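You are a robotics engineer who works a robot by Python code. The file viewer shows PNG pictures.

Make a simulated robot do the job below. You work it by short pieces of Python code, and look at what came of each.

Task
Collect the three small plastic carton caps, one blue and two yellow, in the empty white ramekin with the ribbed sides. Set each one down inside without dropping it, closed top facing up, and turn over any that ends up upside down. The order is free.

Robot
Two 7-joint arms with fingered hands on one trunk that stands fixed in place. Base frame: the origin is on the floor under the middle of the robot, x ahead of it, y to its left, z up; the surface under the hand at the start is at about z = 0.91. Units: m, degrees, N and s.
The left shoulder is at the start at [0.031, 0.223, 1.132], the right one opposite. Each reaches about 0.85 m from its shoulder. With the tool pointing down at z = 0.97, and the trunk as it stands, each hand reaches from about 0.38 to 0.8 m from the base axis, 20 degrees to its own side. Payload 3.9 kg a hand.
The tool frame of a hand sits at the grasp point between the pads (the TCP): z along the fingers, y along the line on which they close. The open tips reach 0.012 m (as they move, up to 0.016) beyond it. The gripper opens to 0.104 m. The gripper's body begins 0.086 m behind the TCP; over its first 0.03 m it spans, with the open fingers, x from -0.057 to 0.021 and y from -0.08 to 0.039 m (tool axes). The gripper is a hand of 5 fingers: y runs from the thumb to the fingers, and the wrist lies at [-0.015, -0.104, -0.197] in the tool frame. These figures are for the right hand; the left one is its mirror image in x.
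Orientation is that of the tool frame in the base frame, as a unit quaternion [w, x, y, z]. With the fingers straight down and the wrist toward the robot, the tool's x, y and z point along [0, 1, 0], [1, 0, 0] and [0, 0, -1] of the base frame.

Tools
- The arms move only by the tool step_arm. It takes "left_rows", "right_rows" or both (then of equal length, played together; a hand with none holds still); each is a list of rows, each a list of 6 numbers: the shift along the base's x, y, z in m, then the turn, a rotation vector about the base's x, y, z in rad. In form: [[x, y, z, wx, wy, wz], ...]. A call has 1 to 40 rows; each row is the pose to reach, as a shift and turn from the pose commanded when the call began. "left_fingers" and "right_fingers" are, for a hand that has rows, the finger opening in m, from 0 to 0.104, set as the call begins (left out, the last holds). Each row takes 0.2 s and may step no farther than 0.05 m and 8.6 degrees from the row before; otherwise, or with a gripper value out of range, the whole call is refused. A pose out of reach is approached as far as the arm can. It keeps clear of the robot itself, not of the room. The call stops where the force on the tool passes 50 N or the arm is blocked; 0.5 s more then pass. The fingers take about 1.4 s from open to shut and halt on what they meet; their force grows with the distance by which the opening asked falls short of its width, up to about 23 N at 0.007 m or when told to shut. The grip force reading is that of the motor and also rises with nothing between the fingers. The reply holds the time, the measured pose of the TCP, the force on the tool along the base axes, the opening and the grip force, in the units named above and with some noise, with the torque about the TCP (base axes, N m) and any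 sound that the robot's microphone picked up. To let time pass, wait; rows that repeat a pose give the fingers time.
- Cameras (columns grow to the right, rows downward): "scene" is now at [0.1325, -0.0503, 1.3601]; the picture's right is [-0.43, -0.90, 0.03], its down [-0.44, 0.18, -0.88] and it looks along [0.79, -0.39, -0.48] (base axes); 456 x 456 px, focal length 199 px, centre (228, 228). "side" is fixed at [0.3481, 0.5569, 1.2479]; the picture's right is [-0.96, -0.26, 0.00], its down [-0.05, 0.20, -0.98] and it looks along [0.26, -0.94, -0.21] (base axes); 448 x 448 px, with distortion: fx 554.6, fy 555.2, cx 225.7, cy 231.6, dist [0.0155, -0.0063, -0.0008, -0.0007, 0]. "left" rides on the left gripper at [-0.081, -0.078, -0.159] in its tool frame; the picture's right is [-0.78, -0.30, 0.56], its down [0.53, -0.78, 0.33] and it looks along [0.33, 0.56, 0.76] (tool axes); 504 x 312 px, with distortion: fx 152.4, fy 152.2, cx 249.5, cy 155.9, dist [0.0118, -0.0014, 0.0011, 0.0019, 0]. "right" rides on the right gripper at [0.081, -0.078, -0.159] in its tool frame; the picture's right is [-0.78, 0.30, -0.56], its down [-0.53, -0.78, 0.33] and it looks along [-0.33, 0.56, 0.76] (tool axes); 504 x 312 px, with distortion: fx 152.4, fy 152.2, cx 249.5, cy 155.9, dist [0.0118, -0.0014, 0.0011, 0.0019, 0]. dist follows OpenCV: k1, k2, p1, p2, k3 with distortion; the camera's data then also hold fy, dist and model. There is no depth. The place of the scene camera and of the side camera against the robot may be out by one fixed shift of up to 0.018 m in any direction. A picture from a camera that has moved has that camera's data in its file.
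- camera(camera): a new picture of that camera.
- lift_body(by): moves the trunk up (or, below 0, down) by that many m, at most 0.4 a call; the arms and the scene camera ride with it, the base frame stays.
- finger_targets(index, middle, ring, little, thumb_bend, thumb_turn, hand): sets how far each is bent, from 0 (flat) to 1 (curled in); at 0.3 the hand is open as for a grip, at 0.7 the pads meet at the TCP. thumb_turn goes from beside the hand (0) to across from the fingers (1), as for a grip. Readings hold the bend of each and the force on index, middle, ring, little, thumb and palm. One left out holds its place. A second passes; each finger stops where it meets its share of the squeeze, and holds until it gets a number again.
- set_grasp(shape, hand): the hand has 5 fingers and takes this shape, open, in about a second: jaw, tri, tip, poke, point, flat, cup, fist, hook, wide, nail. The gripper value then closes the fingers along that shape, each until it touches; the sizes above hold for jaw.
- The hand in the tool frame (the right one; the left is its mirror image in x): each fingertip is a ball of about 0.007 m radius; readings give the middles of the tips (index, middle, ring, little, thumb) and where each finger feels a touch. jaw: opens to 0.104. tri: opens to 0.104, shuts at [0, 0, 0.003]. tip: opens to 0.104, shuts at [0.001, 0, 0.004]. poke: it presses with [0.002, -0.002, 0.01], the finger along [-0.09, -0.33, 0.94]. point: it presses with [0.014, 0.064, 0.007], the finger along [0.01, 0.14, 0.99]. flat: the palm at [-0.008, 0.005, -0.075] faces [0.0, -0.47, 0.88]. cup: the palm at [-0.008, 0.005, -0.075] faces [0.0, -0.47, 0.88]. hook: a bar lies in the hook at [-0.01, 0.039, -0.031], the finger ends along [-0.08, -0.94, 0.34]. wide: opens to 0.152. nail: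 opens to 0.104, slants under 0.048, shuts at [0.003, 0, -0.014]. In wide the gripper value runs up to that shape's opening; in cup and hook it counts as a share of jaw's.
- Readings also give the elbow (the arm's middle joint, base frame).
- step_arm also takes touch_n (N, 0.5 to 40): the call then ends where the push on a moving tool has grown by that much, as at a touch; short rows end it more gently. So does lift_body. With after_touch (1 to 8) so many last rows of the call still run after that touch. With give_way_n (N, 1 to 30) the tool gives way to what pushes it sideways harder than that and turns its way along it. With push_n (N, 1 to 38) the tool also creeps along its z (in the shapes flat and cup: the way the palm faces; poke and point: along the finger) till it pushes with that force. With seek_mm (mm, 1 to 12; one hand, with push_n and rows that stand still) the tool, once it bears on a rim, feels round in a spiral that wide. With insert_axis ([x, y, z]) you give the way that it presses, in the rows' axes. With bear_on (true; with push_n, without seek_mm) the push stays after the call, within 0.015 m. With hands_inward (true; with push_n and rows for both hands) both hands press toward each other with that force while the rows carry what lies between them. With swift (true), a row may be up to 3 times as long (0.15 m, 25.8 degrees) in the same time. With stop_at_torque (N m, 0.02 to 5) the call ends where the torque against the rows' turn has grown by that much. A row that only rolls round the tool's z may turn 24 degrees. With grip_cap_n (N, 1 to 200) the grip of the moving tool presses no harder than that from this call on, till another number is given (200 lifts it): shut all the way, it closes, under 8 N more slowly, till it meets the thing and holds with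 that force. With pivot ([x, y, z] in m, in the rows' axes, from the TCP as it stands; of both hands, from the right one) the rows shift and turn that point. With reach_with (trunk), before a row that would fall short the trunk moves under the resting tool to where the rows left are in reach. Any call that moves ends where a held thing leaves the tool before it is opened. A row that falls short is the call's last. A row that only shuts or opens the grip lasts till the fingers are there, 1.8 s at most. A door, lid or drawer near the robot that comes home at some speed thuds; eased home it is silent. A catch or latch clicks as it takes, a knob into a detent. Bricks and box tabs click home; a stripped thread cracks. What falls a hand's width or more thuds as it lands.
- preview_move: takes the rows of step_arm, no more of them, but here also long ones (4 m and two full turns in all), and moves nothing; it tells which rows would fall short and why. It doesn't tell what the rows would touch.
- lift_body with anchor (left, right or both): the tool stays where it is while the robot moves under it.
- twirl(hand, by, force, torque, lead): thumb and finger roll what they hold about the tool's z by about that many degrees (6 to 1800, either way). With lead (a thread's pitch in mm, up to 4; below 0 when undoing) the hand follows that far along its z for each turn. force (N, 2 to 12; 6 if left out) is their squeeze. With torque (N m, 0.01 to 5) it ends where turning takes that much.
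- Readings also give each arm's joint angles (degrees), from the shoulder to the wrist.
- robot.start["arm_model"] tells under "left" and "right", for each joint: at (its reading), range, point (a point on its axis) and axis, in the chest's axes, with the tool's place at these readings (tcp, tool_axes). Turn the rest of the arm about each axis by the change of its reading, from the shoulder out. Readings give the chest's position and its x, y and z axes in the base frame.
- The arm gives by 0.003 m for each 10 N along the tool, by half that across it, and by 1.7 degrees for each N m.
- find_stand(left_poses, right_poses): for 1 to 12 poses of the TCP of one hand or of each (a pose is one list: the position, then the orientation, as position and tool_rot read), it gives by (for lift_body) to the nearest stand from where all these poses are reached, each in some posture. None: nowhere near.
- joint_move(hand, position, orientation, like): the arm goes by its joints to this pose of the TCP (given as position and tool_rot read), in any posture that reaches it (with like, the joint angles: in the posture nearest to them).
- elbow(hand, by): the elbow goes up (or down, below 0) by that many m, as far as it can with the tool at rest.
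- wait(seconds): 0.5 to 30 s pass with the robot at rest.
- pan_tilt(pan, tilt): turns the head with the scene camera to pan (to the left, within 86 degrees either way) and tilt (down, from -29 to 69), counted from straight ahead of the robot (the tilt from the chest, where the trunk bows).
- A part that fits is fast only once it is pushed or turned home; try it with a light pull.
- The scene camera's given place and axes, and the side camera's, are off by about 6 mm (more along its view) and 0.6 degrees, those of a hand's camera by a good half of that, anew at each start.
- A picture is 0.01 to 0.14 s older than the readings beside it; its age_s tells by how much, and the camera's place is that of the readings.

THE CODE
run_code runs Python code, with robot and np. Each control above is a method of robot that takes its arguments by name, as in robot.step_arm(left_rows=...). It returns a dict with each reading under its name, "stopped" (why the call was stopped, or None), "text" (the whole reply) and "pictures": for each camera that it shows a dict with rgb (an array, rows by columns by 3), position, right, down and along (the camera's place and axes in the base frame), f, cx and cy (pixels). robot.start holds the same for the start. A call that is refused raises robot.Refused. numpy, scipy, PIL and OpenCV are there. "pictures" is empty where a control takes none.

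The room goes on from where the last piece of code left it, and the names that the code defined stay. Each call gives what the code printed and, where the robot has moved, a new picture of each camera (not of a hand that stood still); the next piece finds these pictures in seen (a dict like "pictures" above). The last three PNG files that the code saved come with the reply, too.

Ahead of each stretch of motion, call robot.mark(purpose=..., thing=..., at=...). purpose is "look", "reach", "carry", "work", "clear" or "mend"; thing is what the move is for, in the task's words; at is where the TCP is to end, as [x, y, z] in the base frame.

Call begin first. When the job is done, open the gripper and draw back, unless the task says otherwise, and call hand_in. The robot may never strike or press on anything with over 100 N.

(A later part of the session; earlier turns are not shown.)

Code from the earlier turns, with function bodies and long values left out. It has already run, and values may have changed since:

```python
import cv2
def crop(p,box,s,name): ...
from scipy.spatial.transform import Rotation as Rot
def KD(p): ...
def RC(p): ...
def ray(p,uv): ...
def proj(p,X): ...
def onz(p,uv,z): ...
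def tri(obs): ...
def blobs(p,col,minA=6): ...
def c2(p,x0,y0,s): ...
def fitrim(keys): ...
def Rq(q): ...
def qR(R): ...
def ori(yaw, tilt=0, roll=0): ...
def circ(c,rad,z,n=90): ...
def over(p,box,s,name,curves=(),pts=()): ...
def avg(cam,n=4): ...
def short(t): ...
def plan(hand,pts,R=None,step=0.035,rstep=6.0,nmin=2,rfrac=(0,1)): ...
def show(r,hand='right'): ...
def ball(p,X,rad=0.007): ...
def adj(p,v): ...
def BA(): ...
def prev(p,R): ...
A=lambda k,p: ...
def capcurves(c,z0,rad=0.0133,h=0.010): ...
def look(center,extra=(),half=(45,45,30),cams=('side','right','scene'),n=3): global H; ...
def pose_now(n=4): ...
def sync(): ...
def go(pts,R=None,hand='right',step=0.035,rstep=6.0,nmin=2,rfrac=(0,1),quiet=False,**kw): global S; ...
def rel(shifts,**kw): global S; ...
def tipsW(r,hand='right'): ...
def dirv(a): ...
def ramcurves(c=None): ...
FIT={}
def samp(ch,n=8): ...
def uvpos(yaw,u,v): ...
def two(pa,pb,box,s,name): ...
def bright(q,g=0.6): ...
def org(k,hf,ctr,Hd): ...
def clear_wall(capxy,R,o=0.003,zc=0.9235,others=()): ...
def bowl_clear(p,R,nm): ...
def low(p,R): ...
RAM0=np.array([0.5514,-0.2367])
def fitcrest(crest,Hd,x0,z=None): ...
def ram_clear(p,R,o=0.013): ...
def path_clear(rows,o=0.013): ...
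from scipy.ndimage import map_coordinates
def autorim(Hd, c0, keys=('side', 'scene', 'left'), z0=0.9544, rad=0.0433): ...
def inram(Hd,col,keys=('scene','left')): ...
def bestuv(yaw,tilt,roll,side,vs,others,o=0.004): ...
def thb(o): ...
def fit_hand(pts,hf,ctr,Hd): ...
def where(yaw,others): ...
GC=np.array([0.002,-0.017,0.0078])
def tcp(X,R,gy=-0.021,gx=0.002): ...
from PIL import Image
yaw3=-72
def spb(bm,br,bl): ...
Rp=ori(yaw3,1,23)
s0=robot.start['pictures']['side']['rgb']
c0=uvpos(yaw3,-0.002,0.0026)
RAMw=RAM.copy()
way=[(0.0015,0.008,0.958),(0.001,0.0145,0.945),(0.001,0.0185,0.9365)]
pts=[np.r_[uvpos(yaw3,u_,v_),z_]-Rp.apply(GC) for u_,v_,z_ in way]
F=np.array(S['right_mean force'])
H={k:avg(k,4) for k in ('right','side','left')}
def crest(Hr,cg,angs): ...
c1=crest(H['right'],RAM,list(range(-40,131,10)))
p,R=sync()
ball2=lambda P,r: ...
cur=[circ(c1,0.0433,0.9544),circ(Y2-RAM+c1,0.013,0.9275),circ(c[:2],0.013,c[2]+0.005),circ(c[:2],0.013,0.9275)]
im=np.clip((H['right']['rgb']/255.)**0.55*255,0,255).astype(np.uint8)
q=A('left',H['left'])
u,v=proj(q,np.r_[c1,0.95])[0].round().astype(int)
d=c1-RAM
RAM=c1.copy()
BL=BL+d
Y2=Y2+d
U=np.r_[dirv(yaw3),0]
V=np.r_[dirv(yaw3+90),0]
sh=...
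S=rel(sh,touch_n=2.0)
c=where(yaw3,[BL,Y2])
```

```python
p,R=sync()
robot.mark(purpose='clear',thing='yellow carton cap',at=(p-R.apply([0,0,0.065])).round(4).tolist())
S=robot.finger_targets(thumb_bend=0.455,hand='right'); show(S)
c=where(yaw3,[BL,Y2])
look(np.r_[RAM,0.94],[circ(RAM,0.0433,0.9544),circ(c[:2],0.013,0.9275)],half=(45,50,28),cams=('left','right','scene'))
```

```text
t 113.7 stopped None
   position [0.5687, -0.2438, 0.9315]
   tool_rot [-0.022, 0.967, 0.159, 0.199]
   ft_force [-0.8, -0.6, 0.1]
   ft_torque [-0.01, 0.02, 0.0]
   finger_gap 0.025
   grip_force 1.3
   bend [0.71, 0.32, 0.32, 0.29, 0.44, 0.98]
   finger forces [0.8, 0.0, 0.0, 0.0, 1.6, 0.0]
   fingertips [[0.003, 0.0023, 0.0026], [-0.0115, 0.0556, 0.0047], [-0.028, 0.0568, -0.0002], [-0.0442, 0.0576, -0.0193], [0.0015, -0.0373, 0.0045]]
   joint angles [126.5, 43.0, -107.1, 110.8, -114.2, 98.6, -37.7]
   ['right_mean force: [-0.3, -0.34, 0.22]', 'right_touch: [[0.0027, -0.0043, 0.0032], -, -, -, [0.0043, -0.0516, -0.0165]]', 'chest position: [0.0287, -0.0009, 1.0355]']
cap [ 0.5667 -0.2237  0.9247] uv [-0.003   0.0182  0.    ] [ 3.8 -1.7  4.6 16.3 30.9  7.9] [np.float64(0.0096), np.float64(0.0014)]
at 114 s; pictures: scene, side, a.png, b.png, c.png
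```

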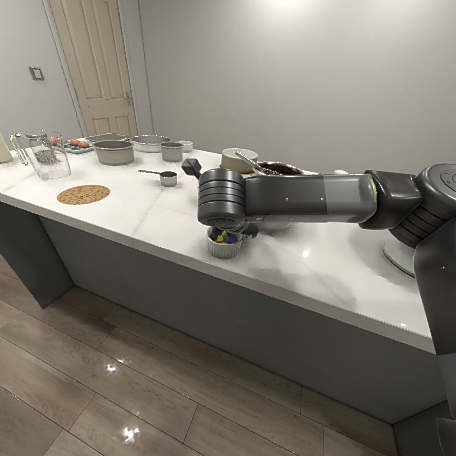

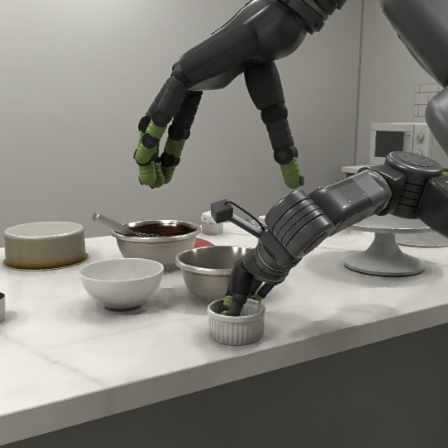

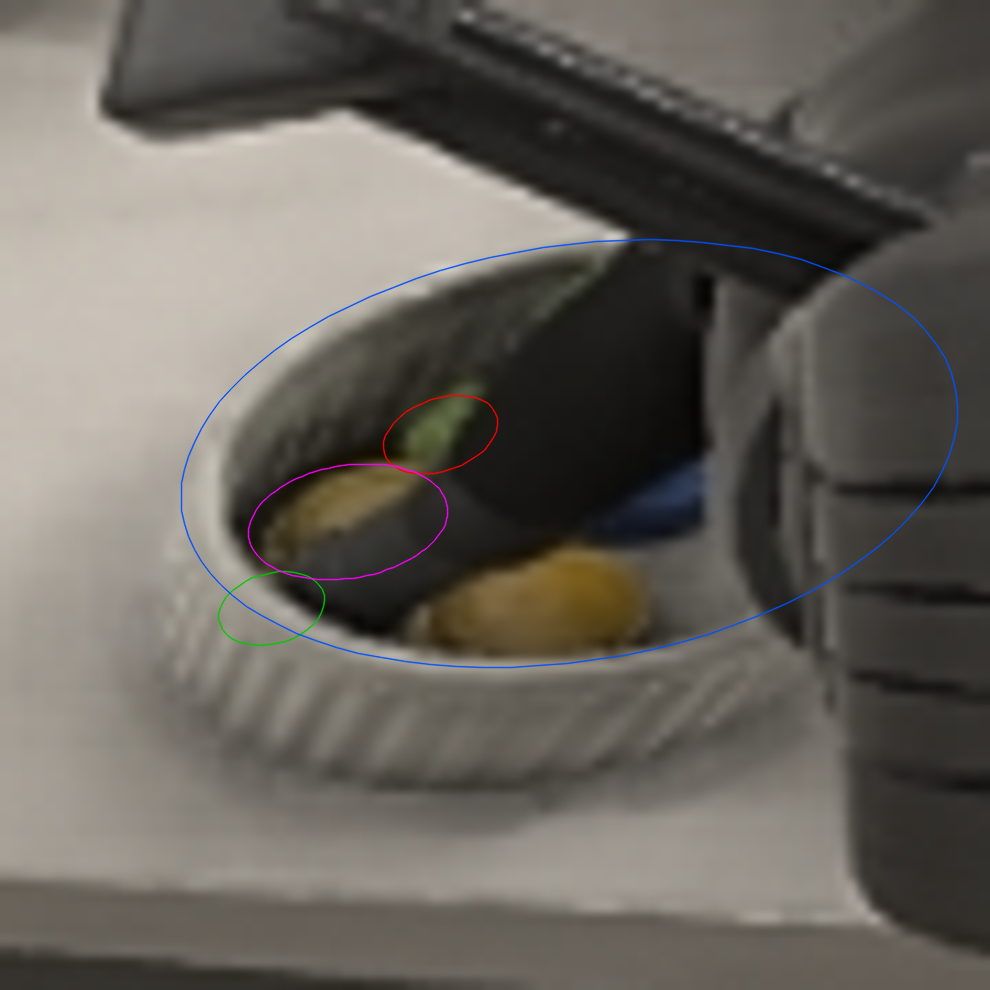

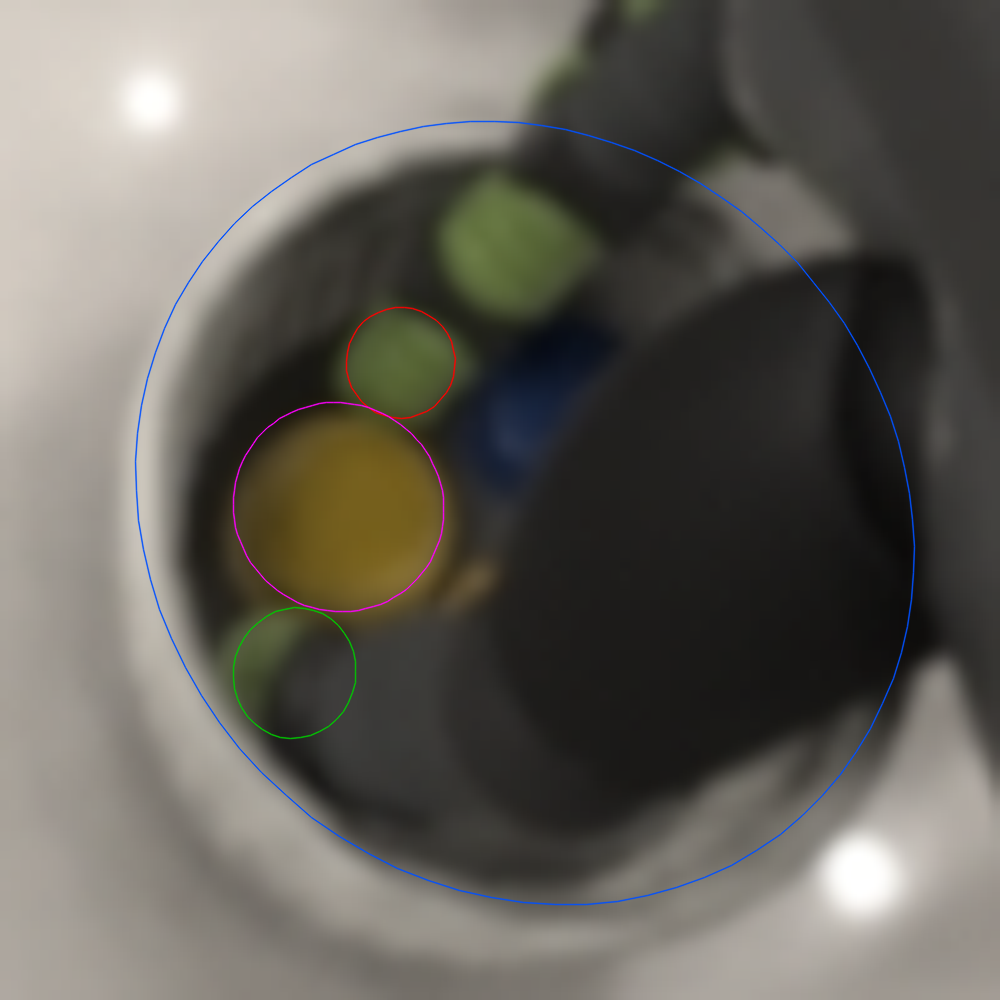

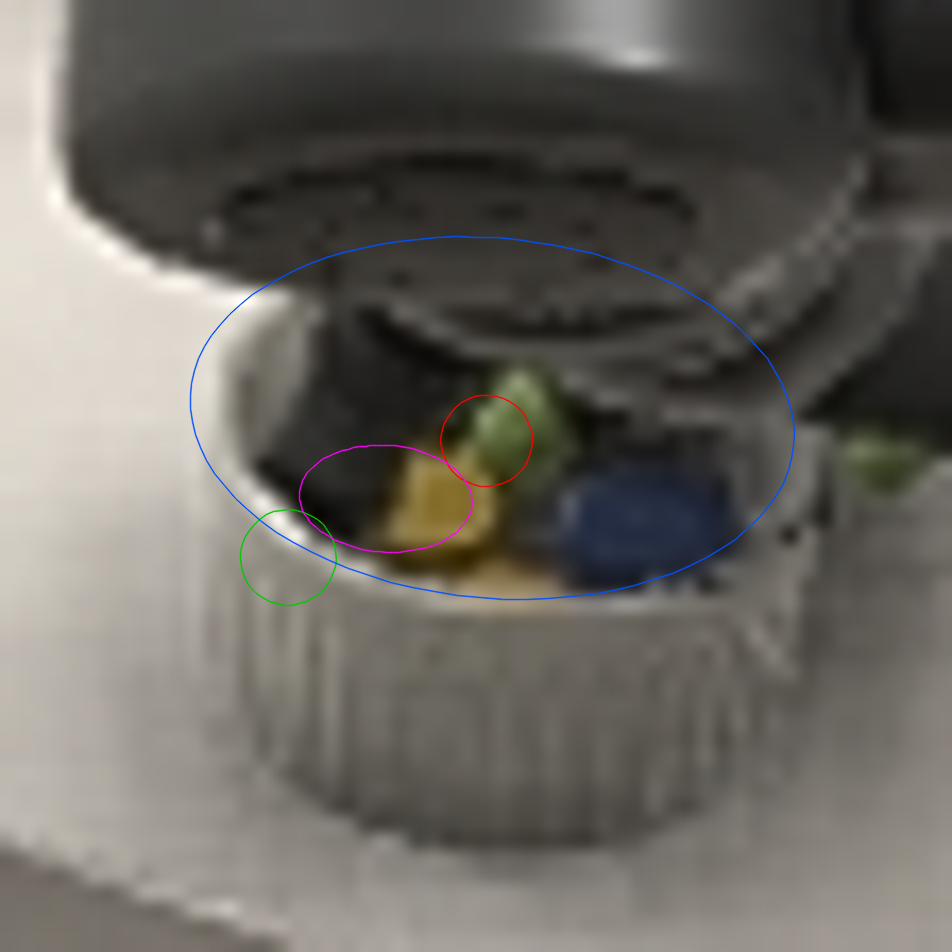

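```python
S=rel([-V*0.002+U*0.0003,-V*0.0038+U*0.0005])
S=robot.finger_targets(thumb_bend=0.44,hand='right'); show(S)
c=where(yaw3,[BL,Y2])
look(np.r_[RAM,0.94],[circ(RAM,0.0433,0.9544),circ(c[:2],0.013,0.9275)],half=(45,50,28),cams=('left','right','scene'))
```

```text
t 114.4 stopped None
   position [0.5644, -0.2444, 0.9321]
   tool_rot [-0.022, 0.967, 0.159, 0.2]
   ft_force [-0.1, 0.5, -0.2]
   ft_torque [-0.02, -0.02, 0.05]
   finger_gap 0.0257
   grip_force 0.2
   bend [0.71, 0.33, 0.33, 0.29, 0.47, 0.98]
   finger forces [0.4, 0.1, 0.0, 0.0, 0.3, 0.1]
   fingertips [[0.003, 0.0023, 0.0026], [-0.0119, 0.0551, 0.005], [-0.0276, 0.0568, -0.0008], [-0.0442, 0.0576, -0.0193], [0.0025, -0.039, 0.0026]]
   joint angles [126.7, 43.6, -107.0, 111.7, -114.2, 98.9, -37.5]
   ['right_touch: [[0.0026, -0.0045, 0.003], -, -, -, [0.0011, -0.0326, 0.0031]]', "right joints allow a turn about the tool's z of: [240.0, -100.0]", 'chest position: [0.0286, -0.0007, 1.0355]']
   settled [ 0.5636 -0.2444  0.9314]
t 115.5 stopped None
   position [0.5643, -0.2443, 0.9322]
   tool_rot [-0.022, 0.967, 0.159, 0.198]
   ft_force [0.2, 0.6, -0.5]
   ft_torque [-0.04, -0.01, -0.01]
   finger_gap 0.0253
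   grip_force 2.9
   bend [0.72, 0.35, 0.33, 0.29, 0.44, 0.99]
   finger forces [3.1, 0.0, 0.0, 0.0, 2.4, 0.0]
   fingertips [[0.0034, -0.0011, 0.0022], [-0.0103, 0.053, 0.0037], [-0.0276, 0.0568, -0.0008], [-0.0442, 0.0576, -0.0193], [0.0005, -0.0404, 0.0021]]
   joint angles [126.7, 43.5, -107.1, 111.7, -114.2, 99.0, -37.6]
   ['right_mean force: [0.28, -0.32, 0.15]', 'right_touch: [[0.0043, 0.0221, -0.0231], -, -, -, [0.0012, -0.0559, -0.0181]]', 'chest position: [0.0285, -0.0007, 1.0355]']
cap [ 0.5628 -0.2268  0.9248] uv [-0.0013  0.0135  0.    ] [ 3.7  1.   0.6 14.3 27.4  3.3] [np.float64(0.0053), np.float64(-0.0027)]
at 116 s; pictures: scene, right, side, a.png, b.png, c.png
```

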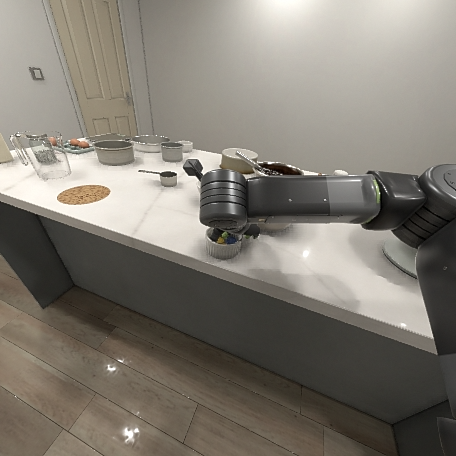

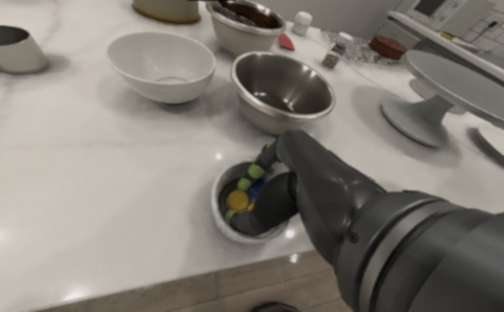

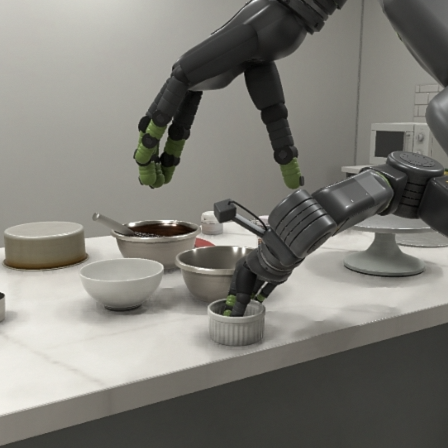

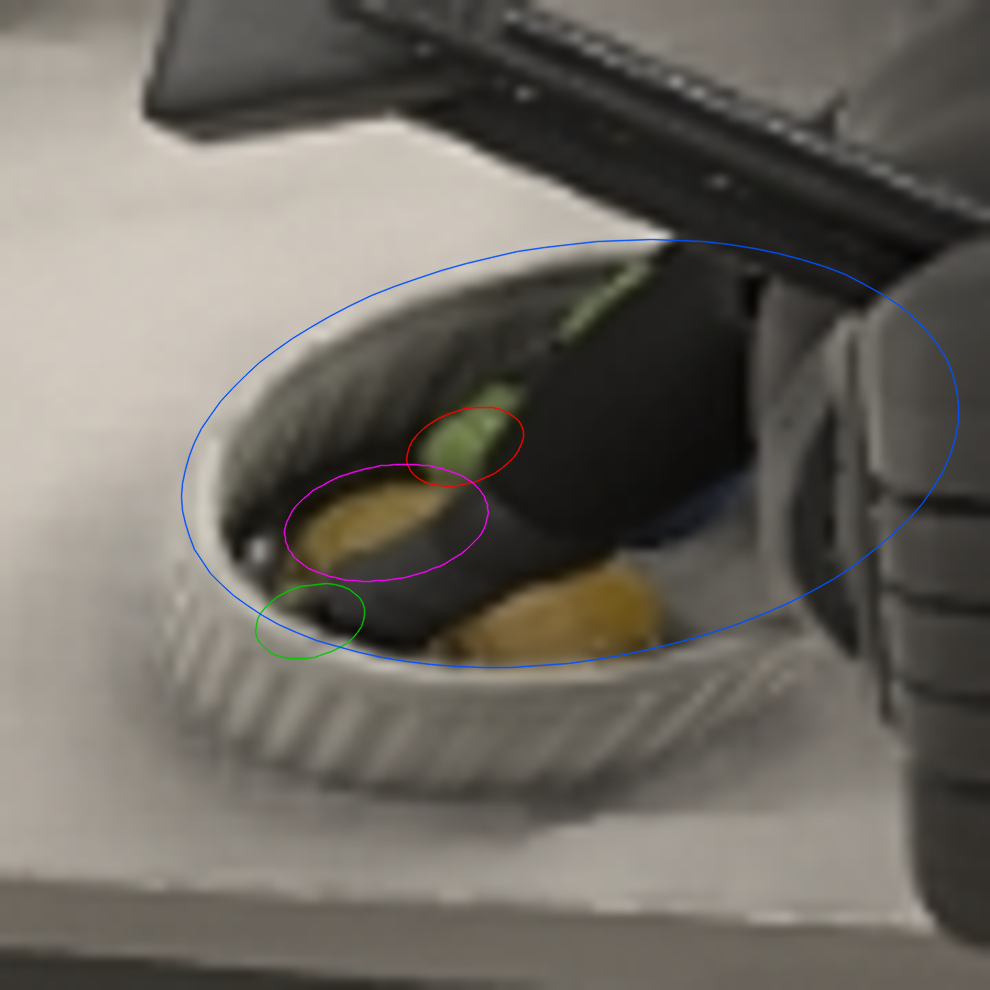

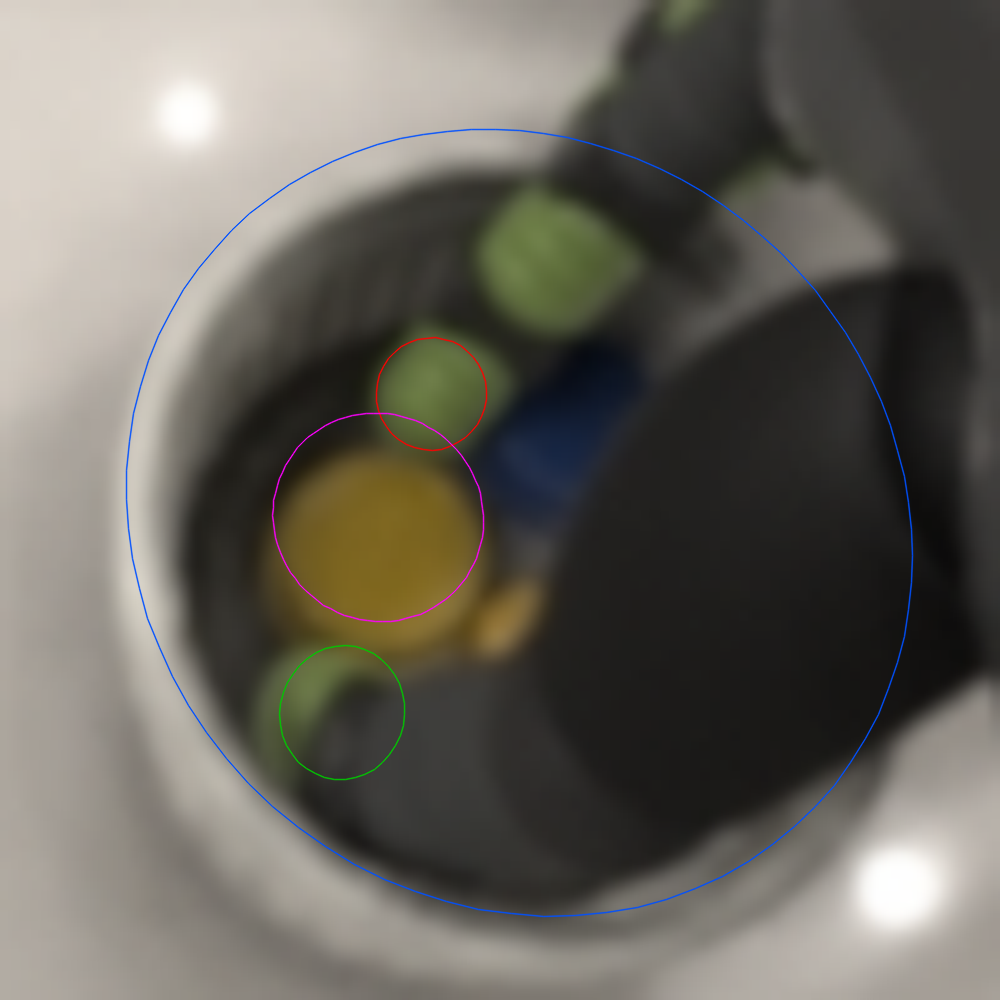

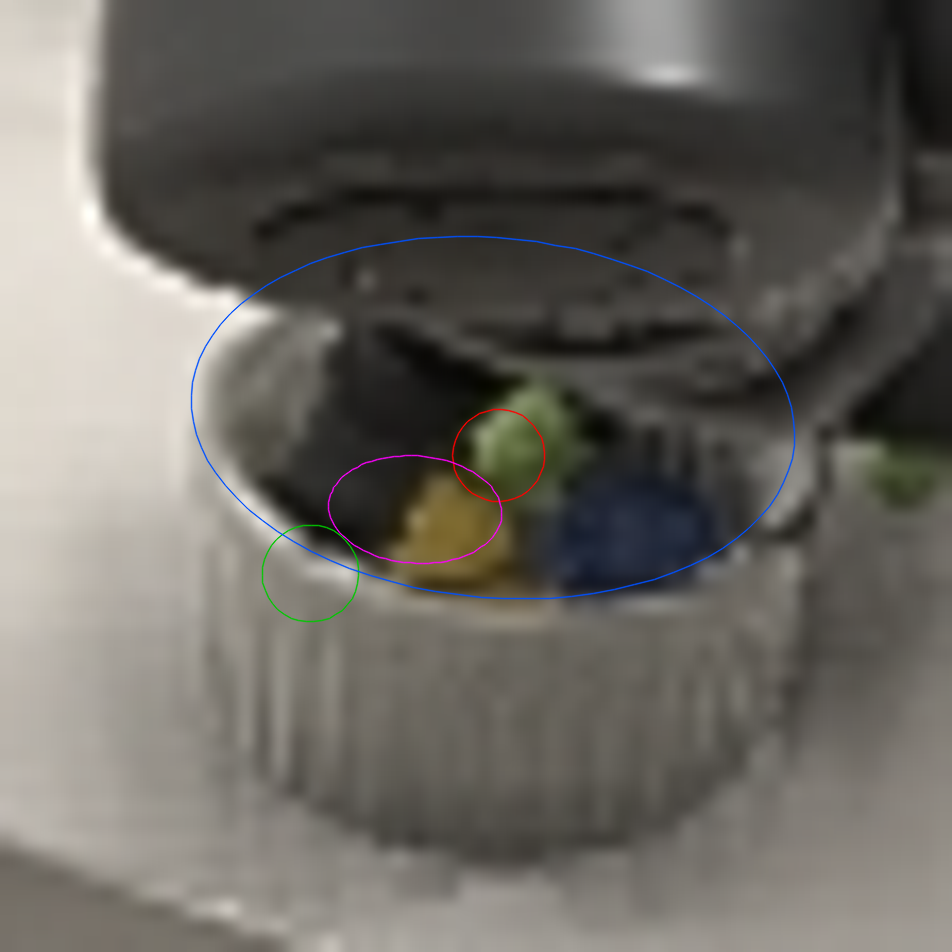

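```python
S=robot.finger_targets(thumb_bend=0.452,hand='right'); show(S)
c=where(yaw3,[BL,Y2])
look(np.r_[RAM,0.94],[circ(RAM,0.0433,0.9544),circ(c[:2],0.013,0.9275)],half=(45,50,28),cams=('left','right','scene'))
```

```text
t 116.4 stopped None
   position [0.5643, -0.244, 0.9324]
   tool_rot [-0.022, 0.967, 0.158, 0.198]
   ft_force [-0.5, 1.4, 1.0]
   ft_torque [-0.03, -0.01, 0.0]
   finger_gap 0.0262
   grip_force 0.8
   bend [0.72, 0.35, 0.33, 0.29, 0.45, 0.99]
   finger forces [1.3, 0.0, 0.1, 0.0, 0.0, 0.0]
   fingertips [[0.0033, 0.0004, 0.0022], [-0.0103, 0.053, 0.0037], [-0.0276, 0.0568, -0.0008], [-0.0442, 0.0576, -0.0193], [0.0004, -0.0402, 0.0028]]
   joint angles [126.7, 43.5, -107.0, 111.6, -114.2, 99.0, -37.5]
   ['right_mean force: [-0.17, 0.95, 0.53]', 'right_touch: [[0.0038, 0.0245, -0.023], -, -, -, -]', 'chest position: [0.0285, -0.0005, 1.0355]']
cap [ 0.5636 -0.2256  0.9255] uv [-0.0021  0.0146  0.    ] [ 4.4  0.   2.1 14.5 28.6  4.8] [np.float64(0.0066), np.float64(-0.0019)]
at 116 s; pictures: scene, side, a.png, b.png, c.png
```

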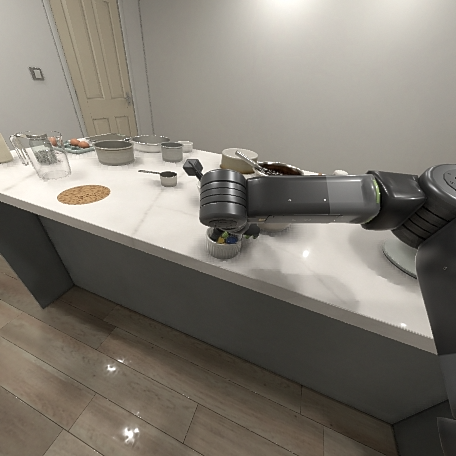

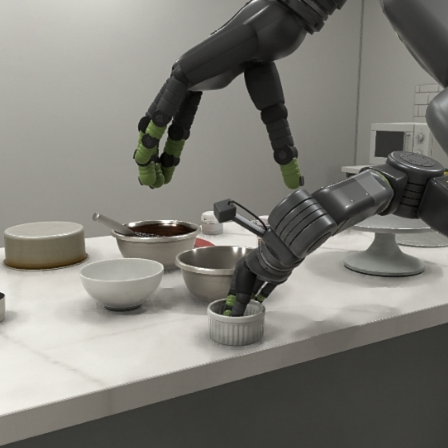

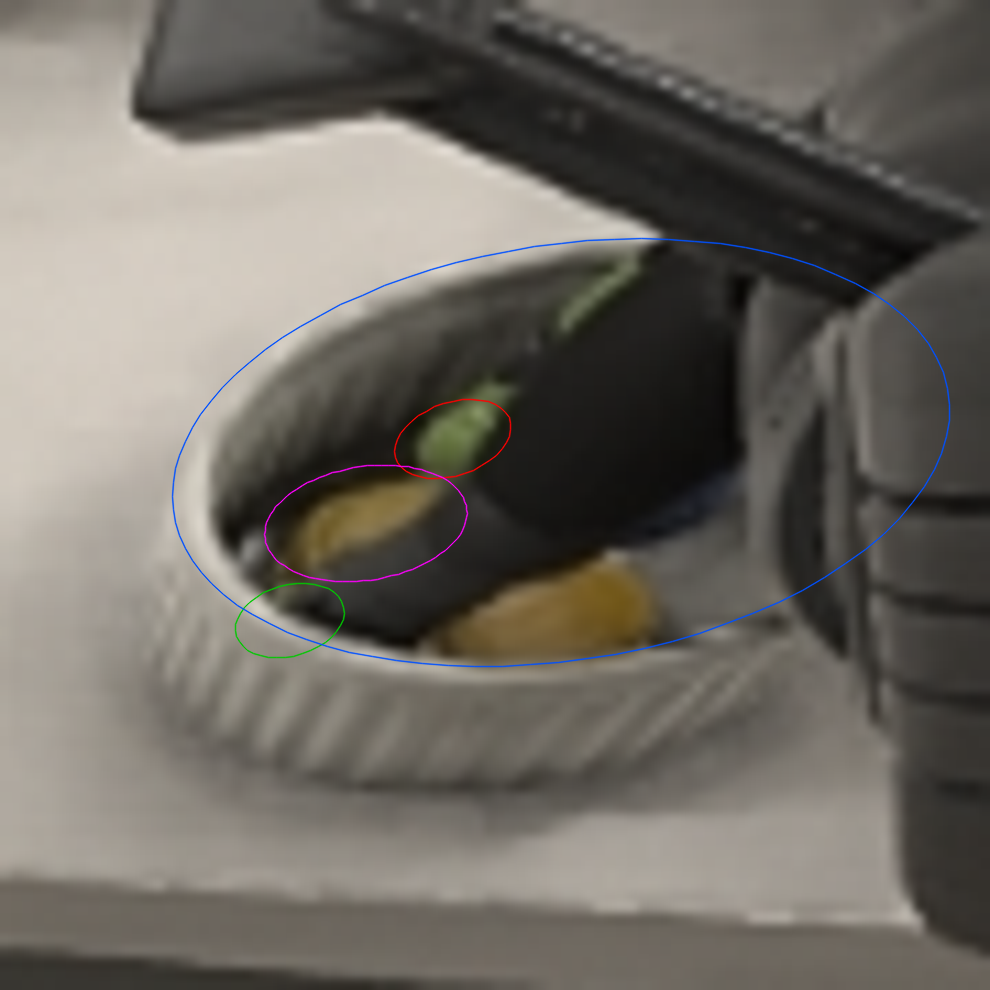

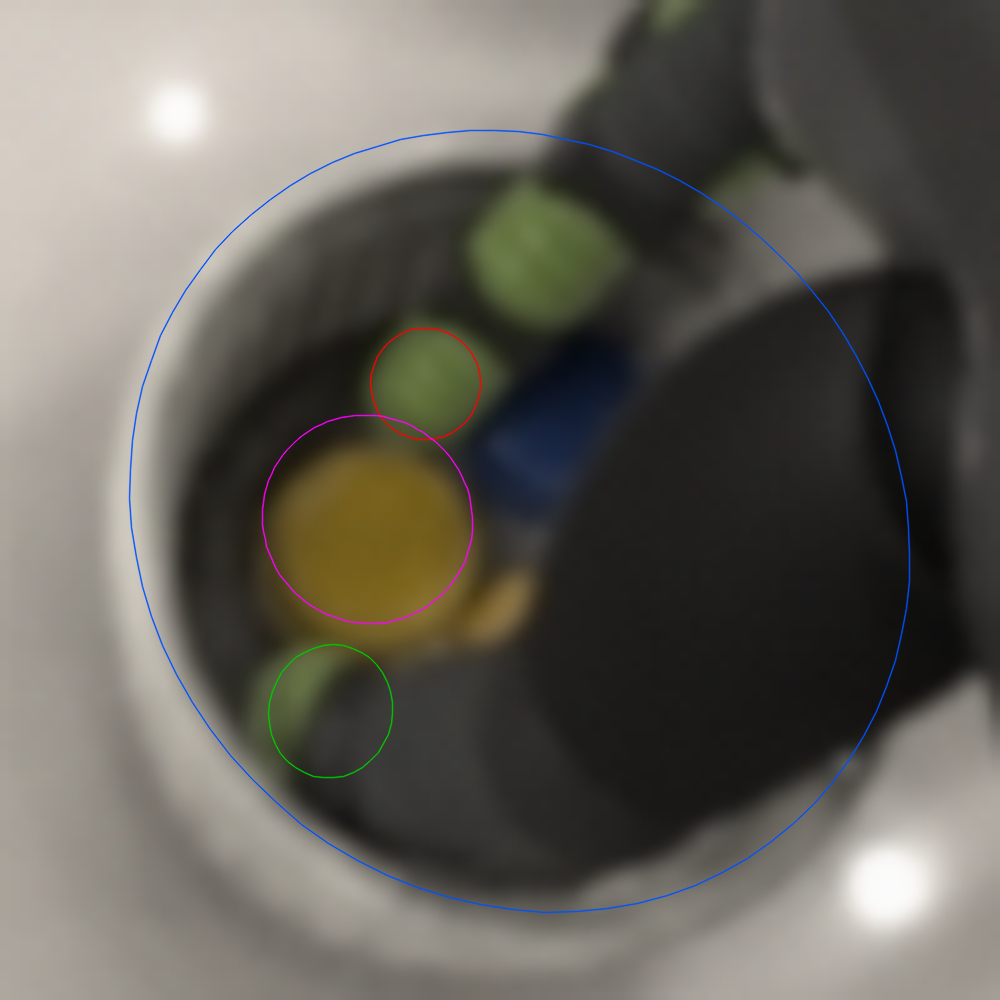

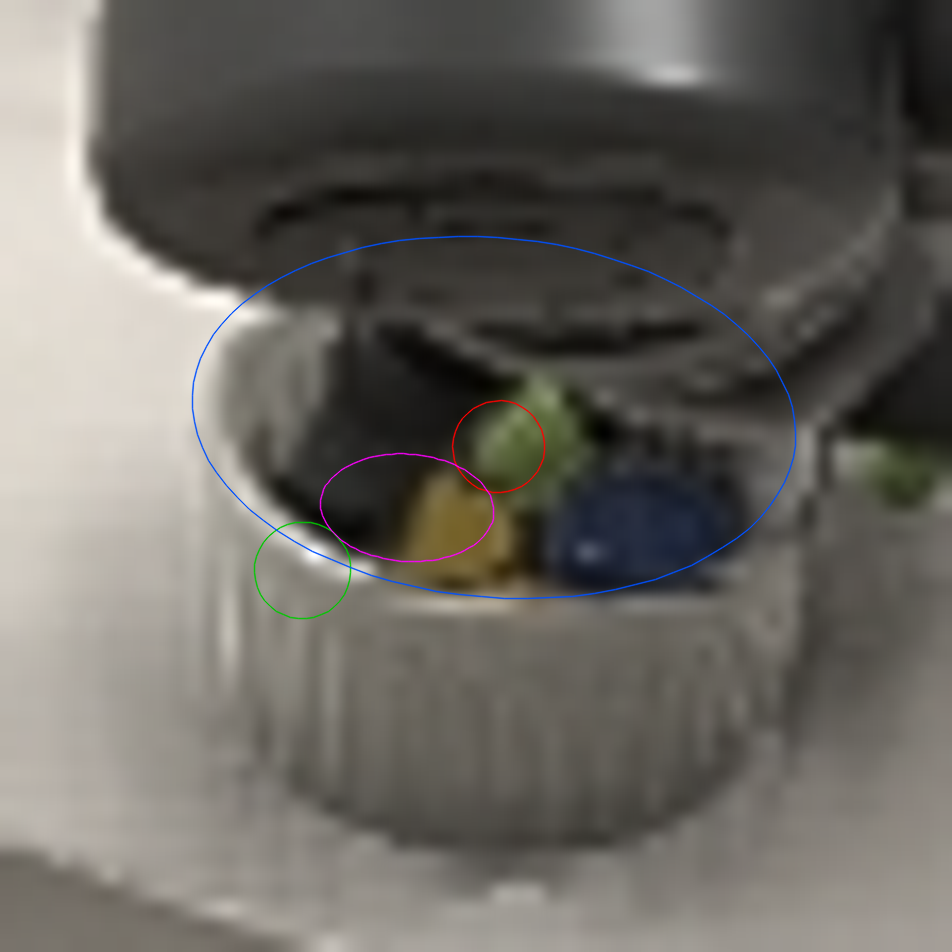

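```python
Z=np.array([0,0,1.0])
sh=[Z*h-V*b for h,b in ((0.003,0.0003),(0.008,0.001),(0.015,0.002),(0.025,0.004),(0.038,0.006),(0.052,0.008),(0.064,0.010),(0.072,0.011))]
S=rel(sh)
T=tipsW(S); print(T.round(4))
look(np.r_[RAM,0.94],[],half=(45,50,28),cams=('left','right','scene'))
```

```text
t 118.4 stopped None
   position [0.5556, -0.2486, 1.0045]
   tool_rot [-0.023, 0.967, 0.158, 0.198]
   ft_force [-1.0, 0.2, -0.1]
   ft_torque [-0.01, -0.01, -0.03]
   finger_gap 0.0275
   grip_force 0.1
   bend [0.72, 0.35, 0.33, 0.29, 0.46, 0.99]
   finger forces [0.0, 0.0, 0.0, 0.0, 0.0, 0.0]
   fingertips [[0.0032, 0.0023, 0.0019], [-0.0103, 0.053, 0.0037], [-0.0276, 0.0568, -0.0008], [-0.0442, 0.0576, -0.0193], [0.0004, -0.0402, 0.0028]]
   joint angles [133.2, 43.7, -102.3, 108.9, -108.0, 104.1, -44.1]
   ["right joints allow a turn about the tool's z of: [240.0, -100.0]", 'chest position: [0.0285, -0.0007, 1.0355]']
   settled [ 0.5556 -0.247   1.0016]
[[ 0.5598 -0.248   1.0011]
 [ 0.5646 -0.3     0.9951]
 [ 0.549  -0.3092  0.9925]
 [ 0.5279 -0.3168  1.0031]
 [ 0.5443 -0.2084  0.9984]]
at 118 s; pictures: scene, right, side, a.png, b.png, c.png
```

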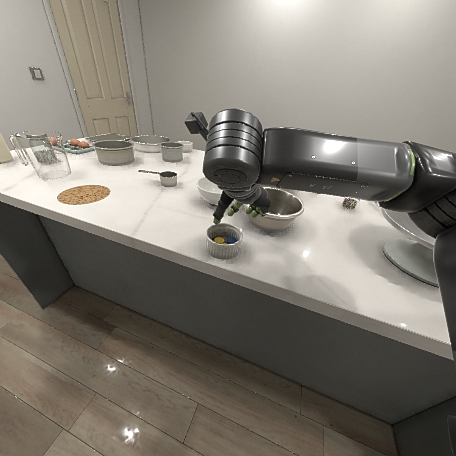

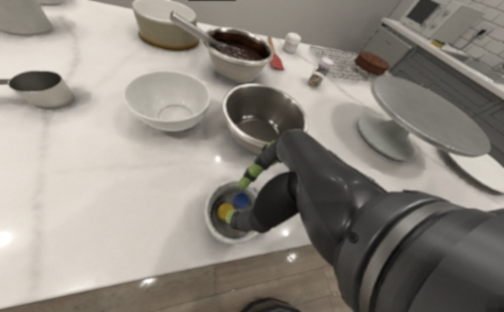

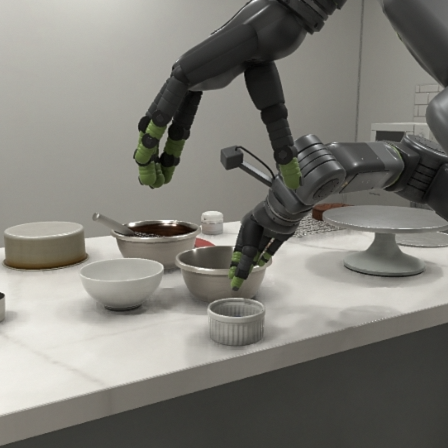

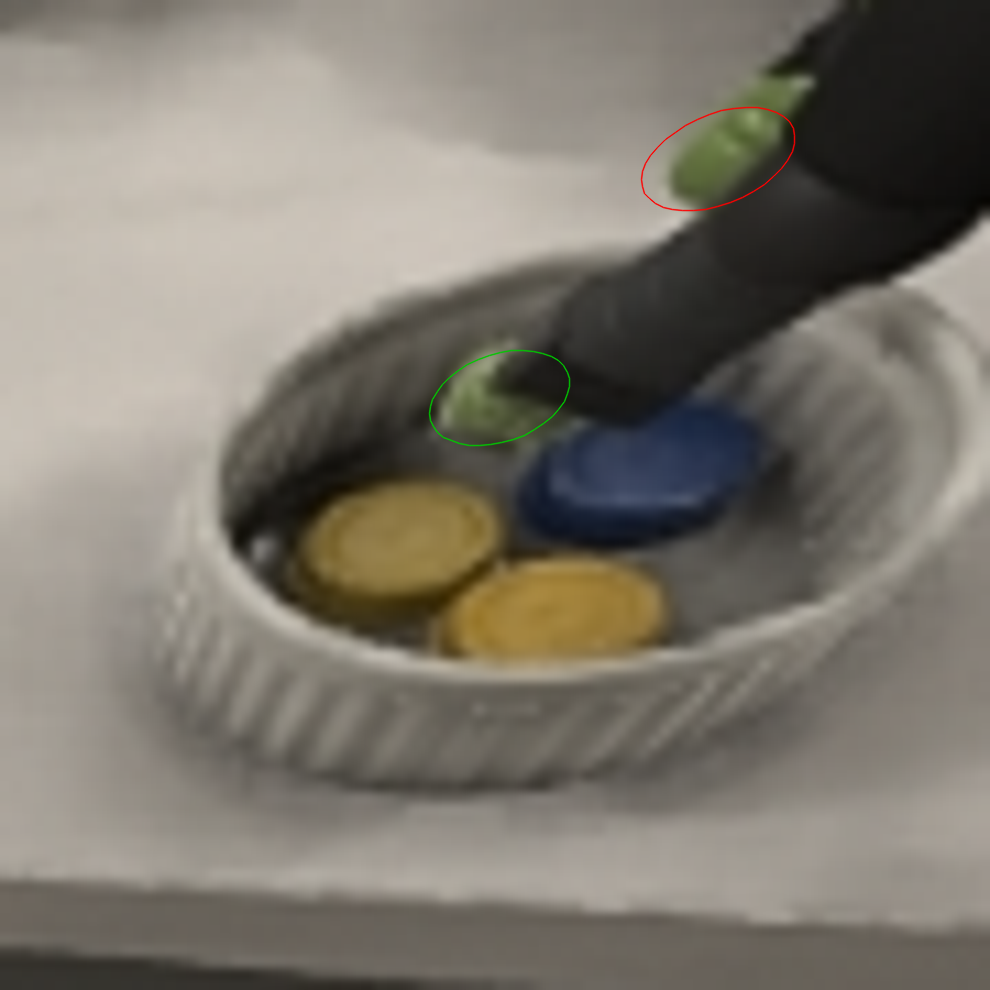

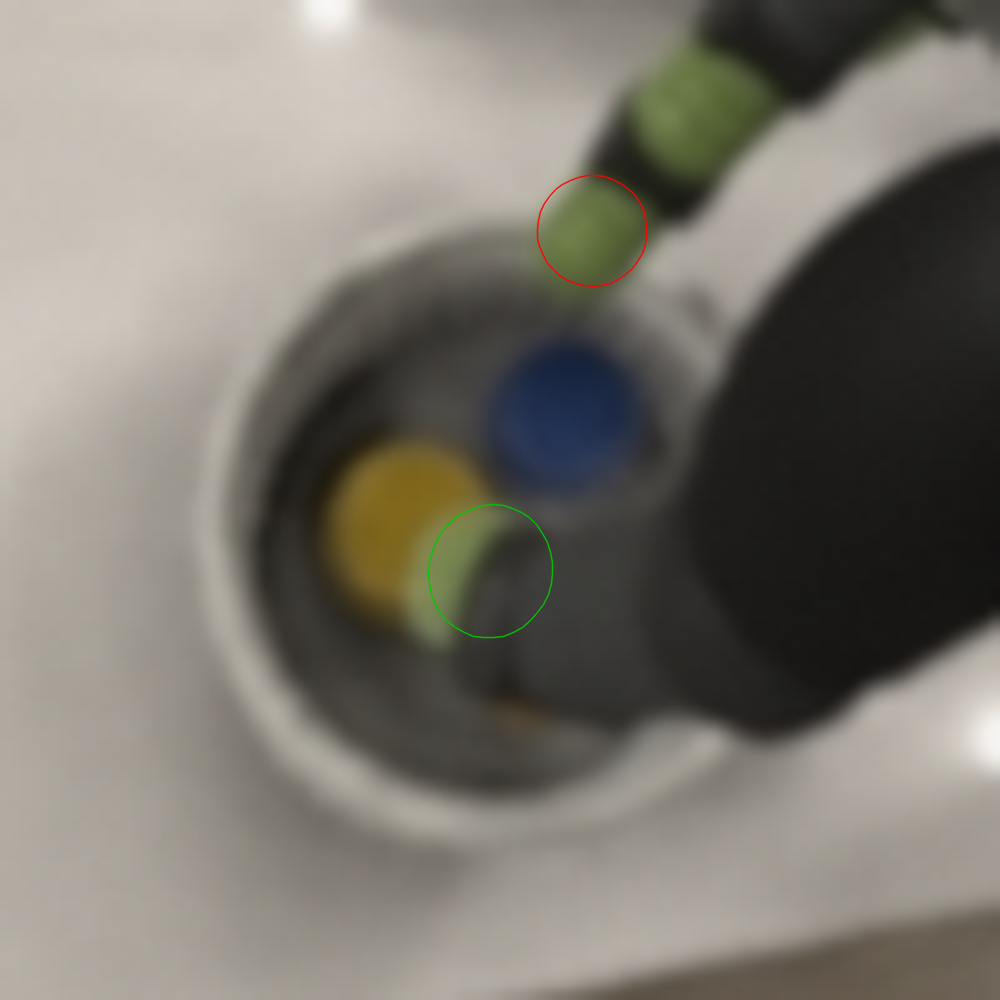

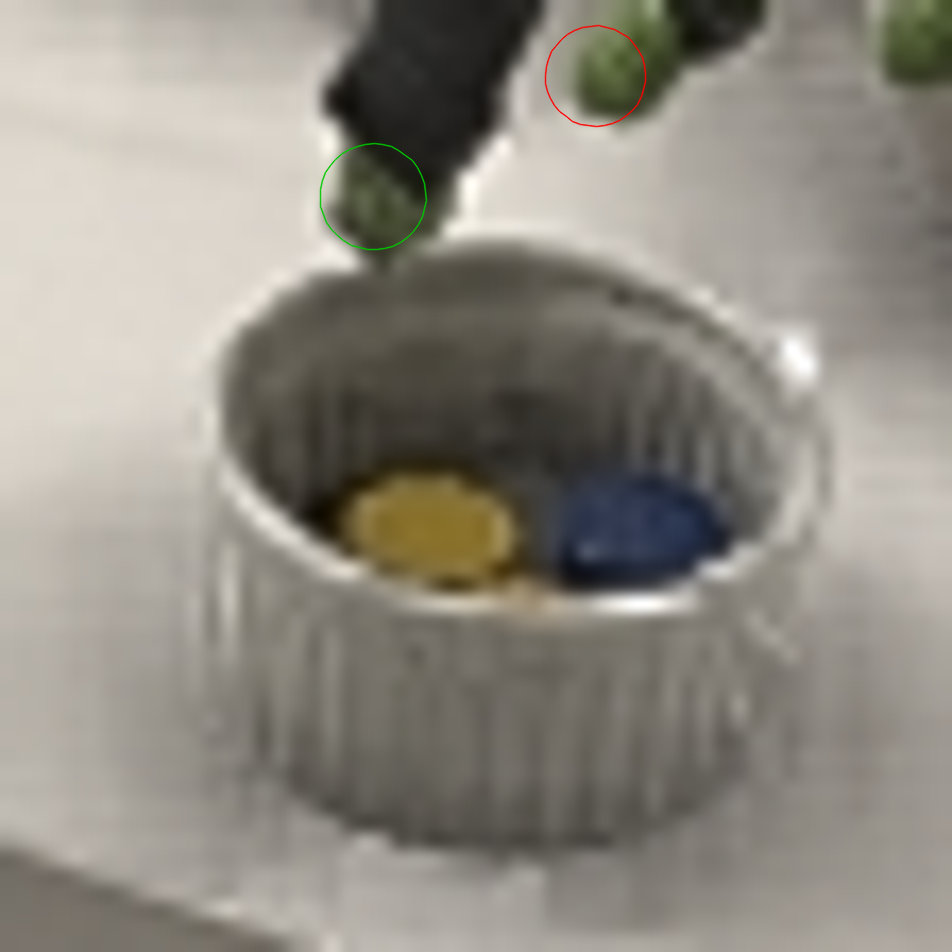

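```python
p,R=sync(); print(S['right_elbow'])
pe=np.array([0.505,-0.27,1.11]); Re=ori(-55,0,10)
robot.mark(purpose='clear',thing='white ramekin',at=pe.tolist())
rows,_,_=plan('right',[[0.545,-0.251,1.05],pe],Re,0.035,6)
pv=robot.preview_move(right_rows=rows)['text']; print(pv)
if pv.startswith('every row is in reach'):
    S=robot.step_arm(right_rows=rows); show(S)
    if S['stopped'] is None:
        S=robot.set_grasp(shape='jaw',hand='right'); show(S)
H={k:avg(k,4) for k in ('side','scene','left','right')}
cr=autorim(H,RAMw); print('ramekin',cr,'from first place',(cr-RAM0).round(4))
for k,hf,nm in (('left',45,'a.png'),('right',35,'b.png')):
    q=A(k,H[k]); u,v=proj(q,np.r_[cr,0.94])[0].round().astype(int)
    Image.fromarray(np.clip(H[k]['rgb'],0,255).astype(np.uint8)).crop((u-hf,v-hf,u+hf,v+hf)).resize((900,900),Image.BICUBIC).save(nm)
s1=np.clip(H['side']['rgb'],0,255).astype(np.uint8); box=(0,190,448,380)
im=Image.new('RGB',(1344,1140))
im.paste(Image.fromarray(s0).crop(box).resize((1344,570),Image.BICUBIC),(0,0)); im.paste(Image.fromarray(s1).crop(box).resize((1344,570),Image.BICUBIC),(0,570)); im.save('c.png')
```

```text
[0.2822, -0.4357, 1.1575]
every row is in reach
right fingertips at the last pose, as now bent (base frame): [[0.507, -0.271, 1.111], [0.526, -0.32, 1.106], [0.513, -0.333, 1.107], [0.498, -0.345, 1.123], [0.481, -0.238, 1.109]]
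t 119.8 stopped None
   position [0.5048, -0.269, 1.1136]
   tool_rot [-0.026, 0.951, 0.298, 0.085]
   ft_force [-0.5, 0.8, -0.9]
   ft_torque [-0.03, 0.01, 0.0]
   finger_gap 0.0276
   grip_force 0.0
   bend [0.72, 0.35, 0.33, 0.29, 0.46, 0.99]
   finger forces [0.0, 0.0, 0.0, 0.1, 0.1, 0.0]
   fingertips [[0.0032, 0.0023, 0.0019], [-0.0103, 0.053, 0.0037], [-0.0276, 0.0568, -0.0008], [-0.0442, 0.0576, -0.0193], [0.0004, -0.0402, 0.0028]]
   joint angles [147.4, 45.7, -99.2, 100.3, -93.9, 109.8, -77.0]
   ["right joints allow a turn about the tool's z of: [70.0, -80.0]", 'chest position: [0.0272, -0.0021, 1.037]']
t 120.7 stopped None
   position [0.504, -0.2703, 1.1134]
   tool_rot [-0.026, 0.951, 0.297, 0.084]
   ft_force [-0.5, 0.4, -0.3]
   ft_torque [0.0, -0.02, -0.01]
   finger_gap 0.0978
   grip_force 0.1
   bend [0.33, 0.3, 0.3, 0.3, 0.34, 0.97]
   finger forces [0.0, 0.0, 0.0, 0.1, 0.0, 0.1]
   fingertips [[0.0061, 0.0542, 0.0041], [-0.0107, 0.0578, 0.0042], [-0.0281, 0.0591, -0.0001], [-0.0434, 0.0588, -0.0191], [0.0002, -0.0591, 0.002]]
   joint angles [147.4, 45.7, -99.3, 100.3, -94.0, 109.8, -77.0]
   ['chest position: [0.0275, -0.002, 1.037]']
ramekin [ 0.5483  -0.23335] from first place [-0.0031  0.0033]
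at 123 s; pictures: scene, right, side, a.png, b.png, c.png
```

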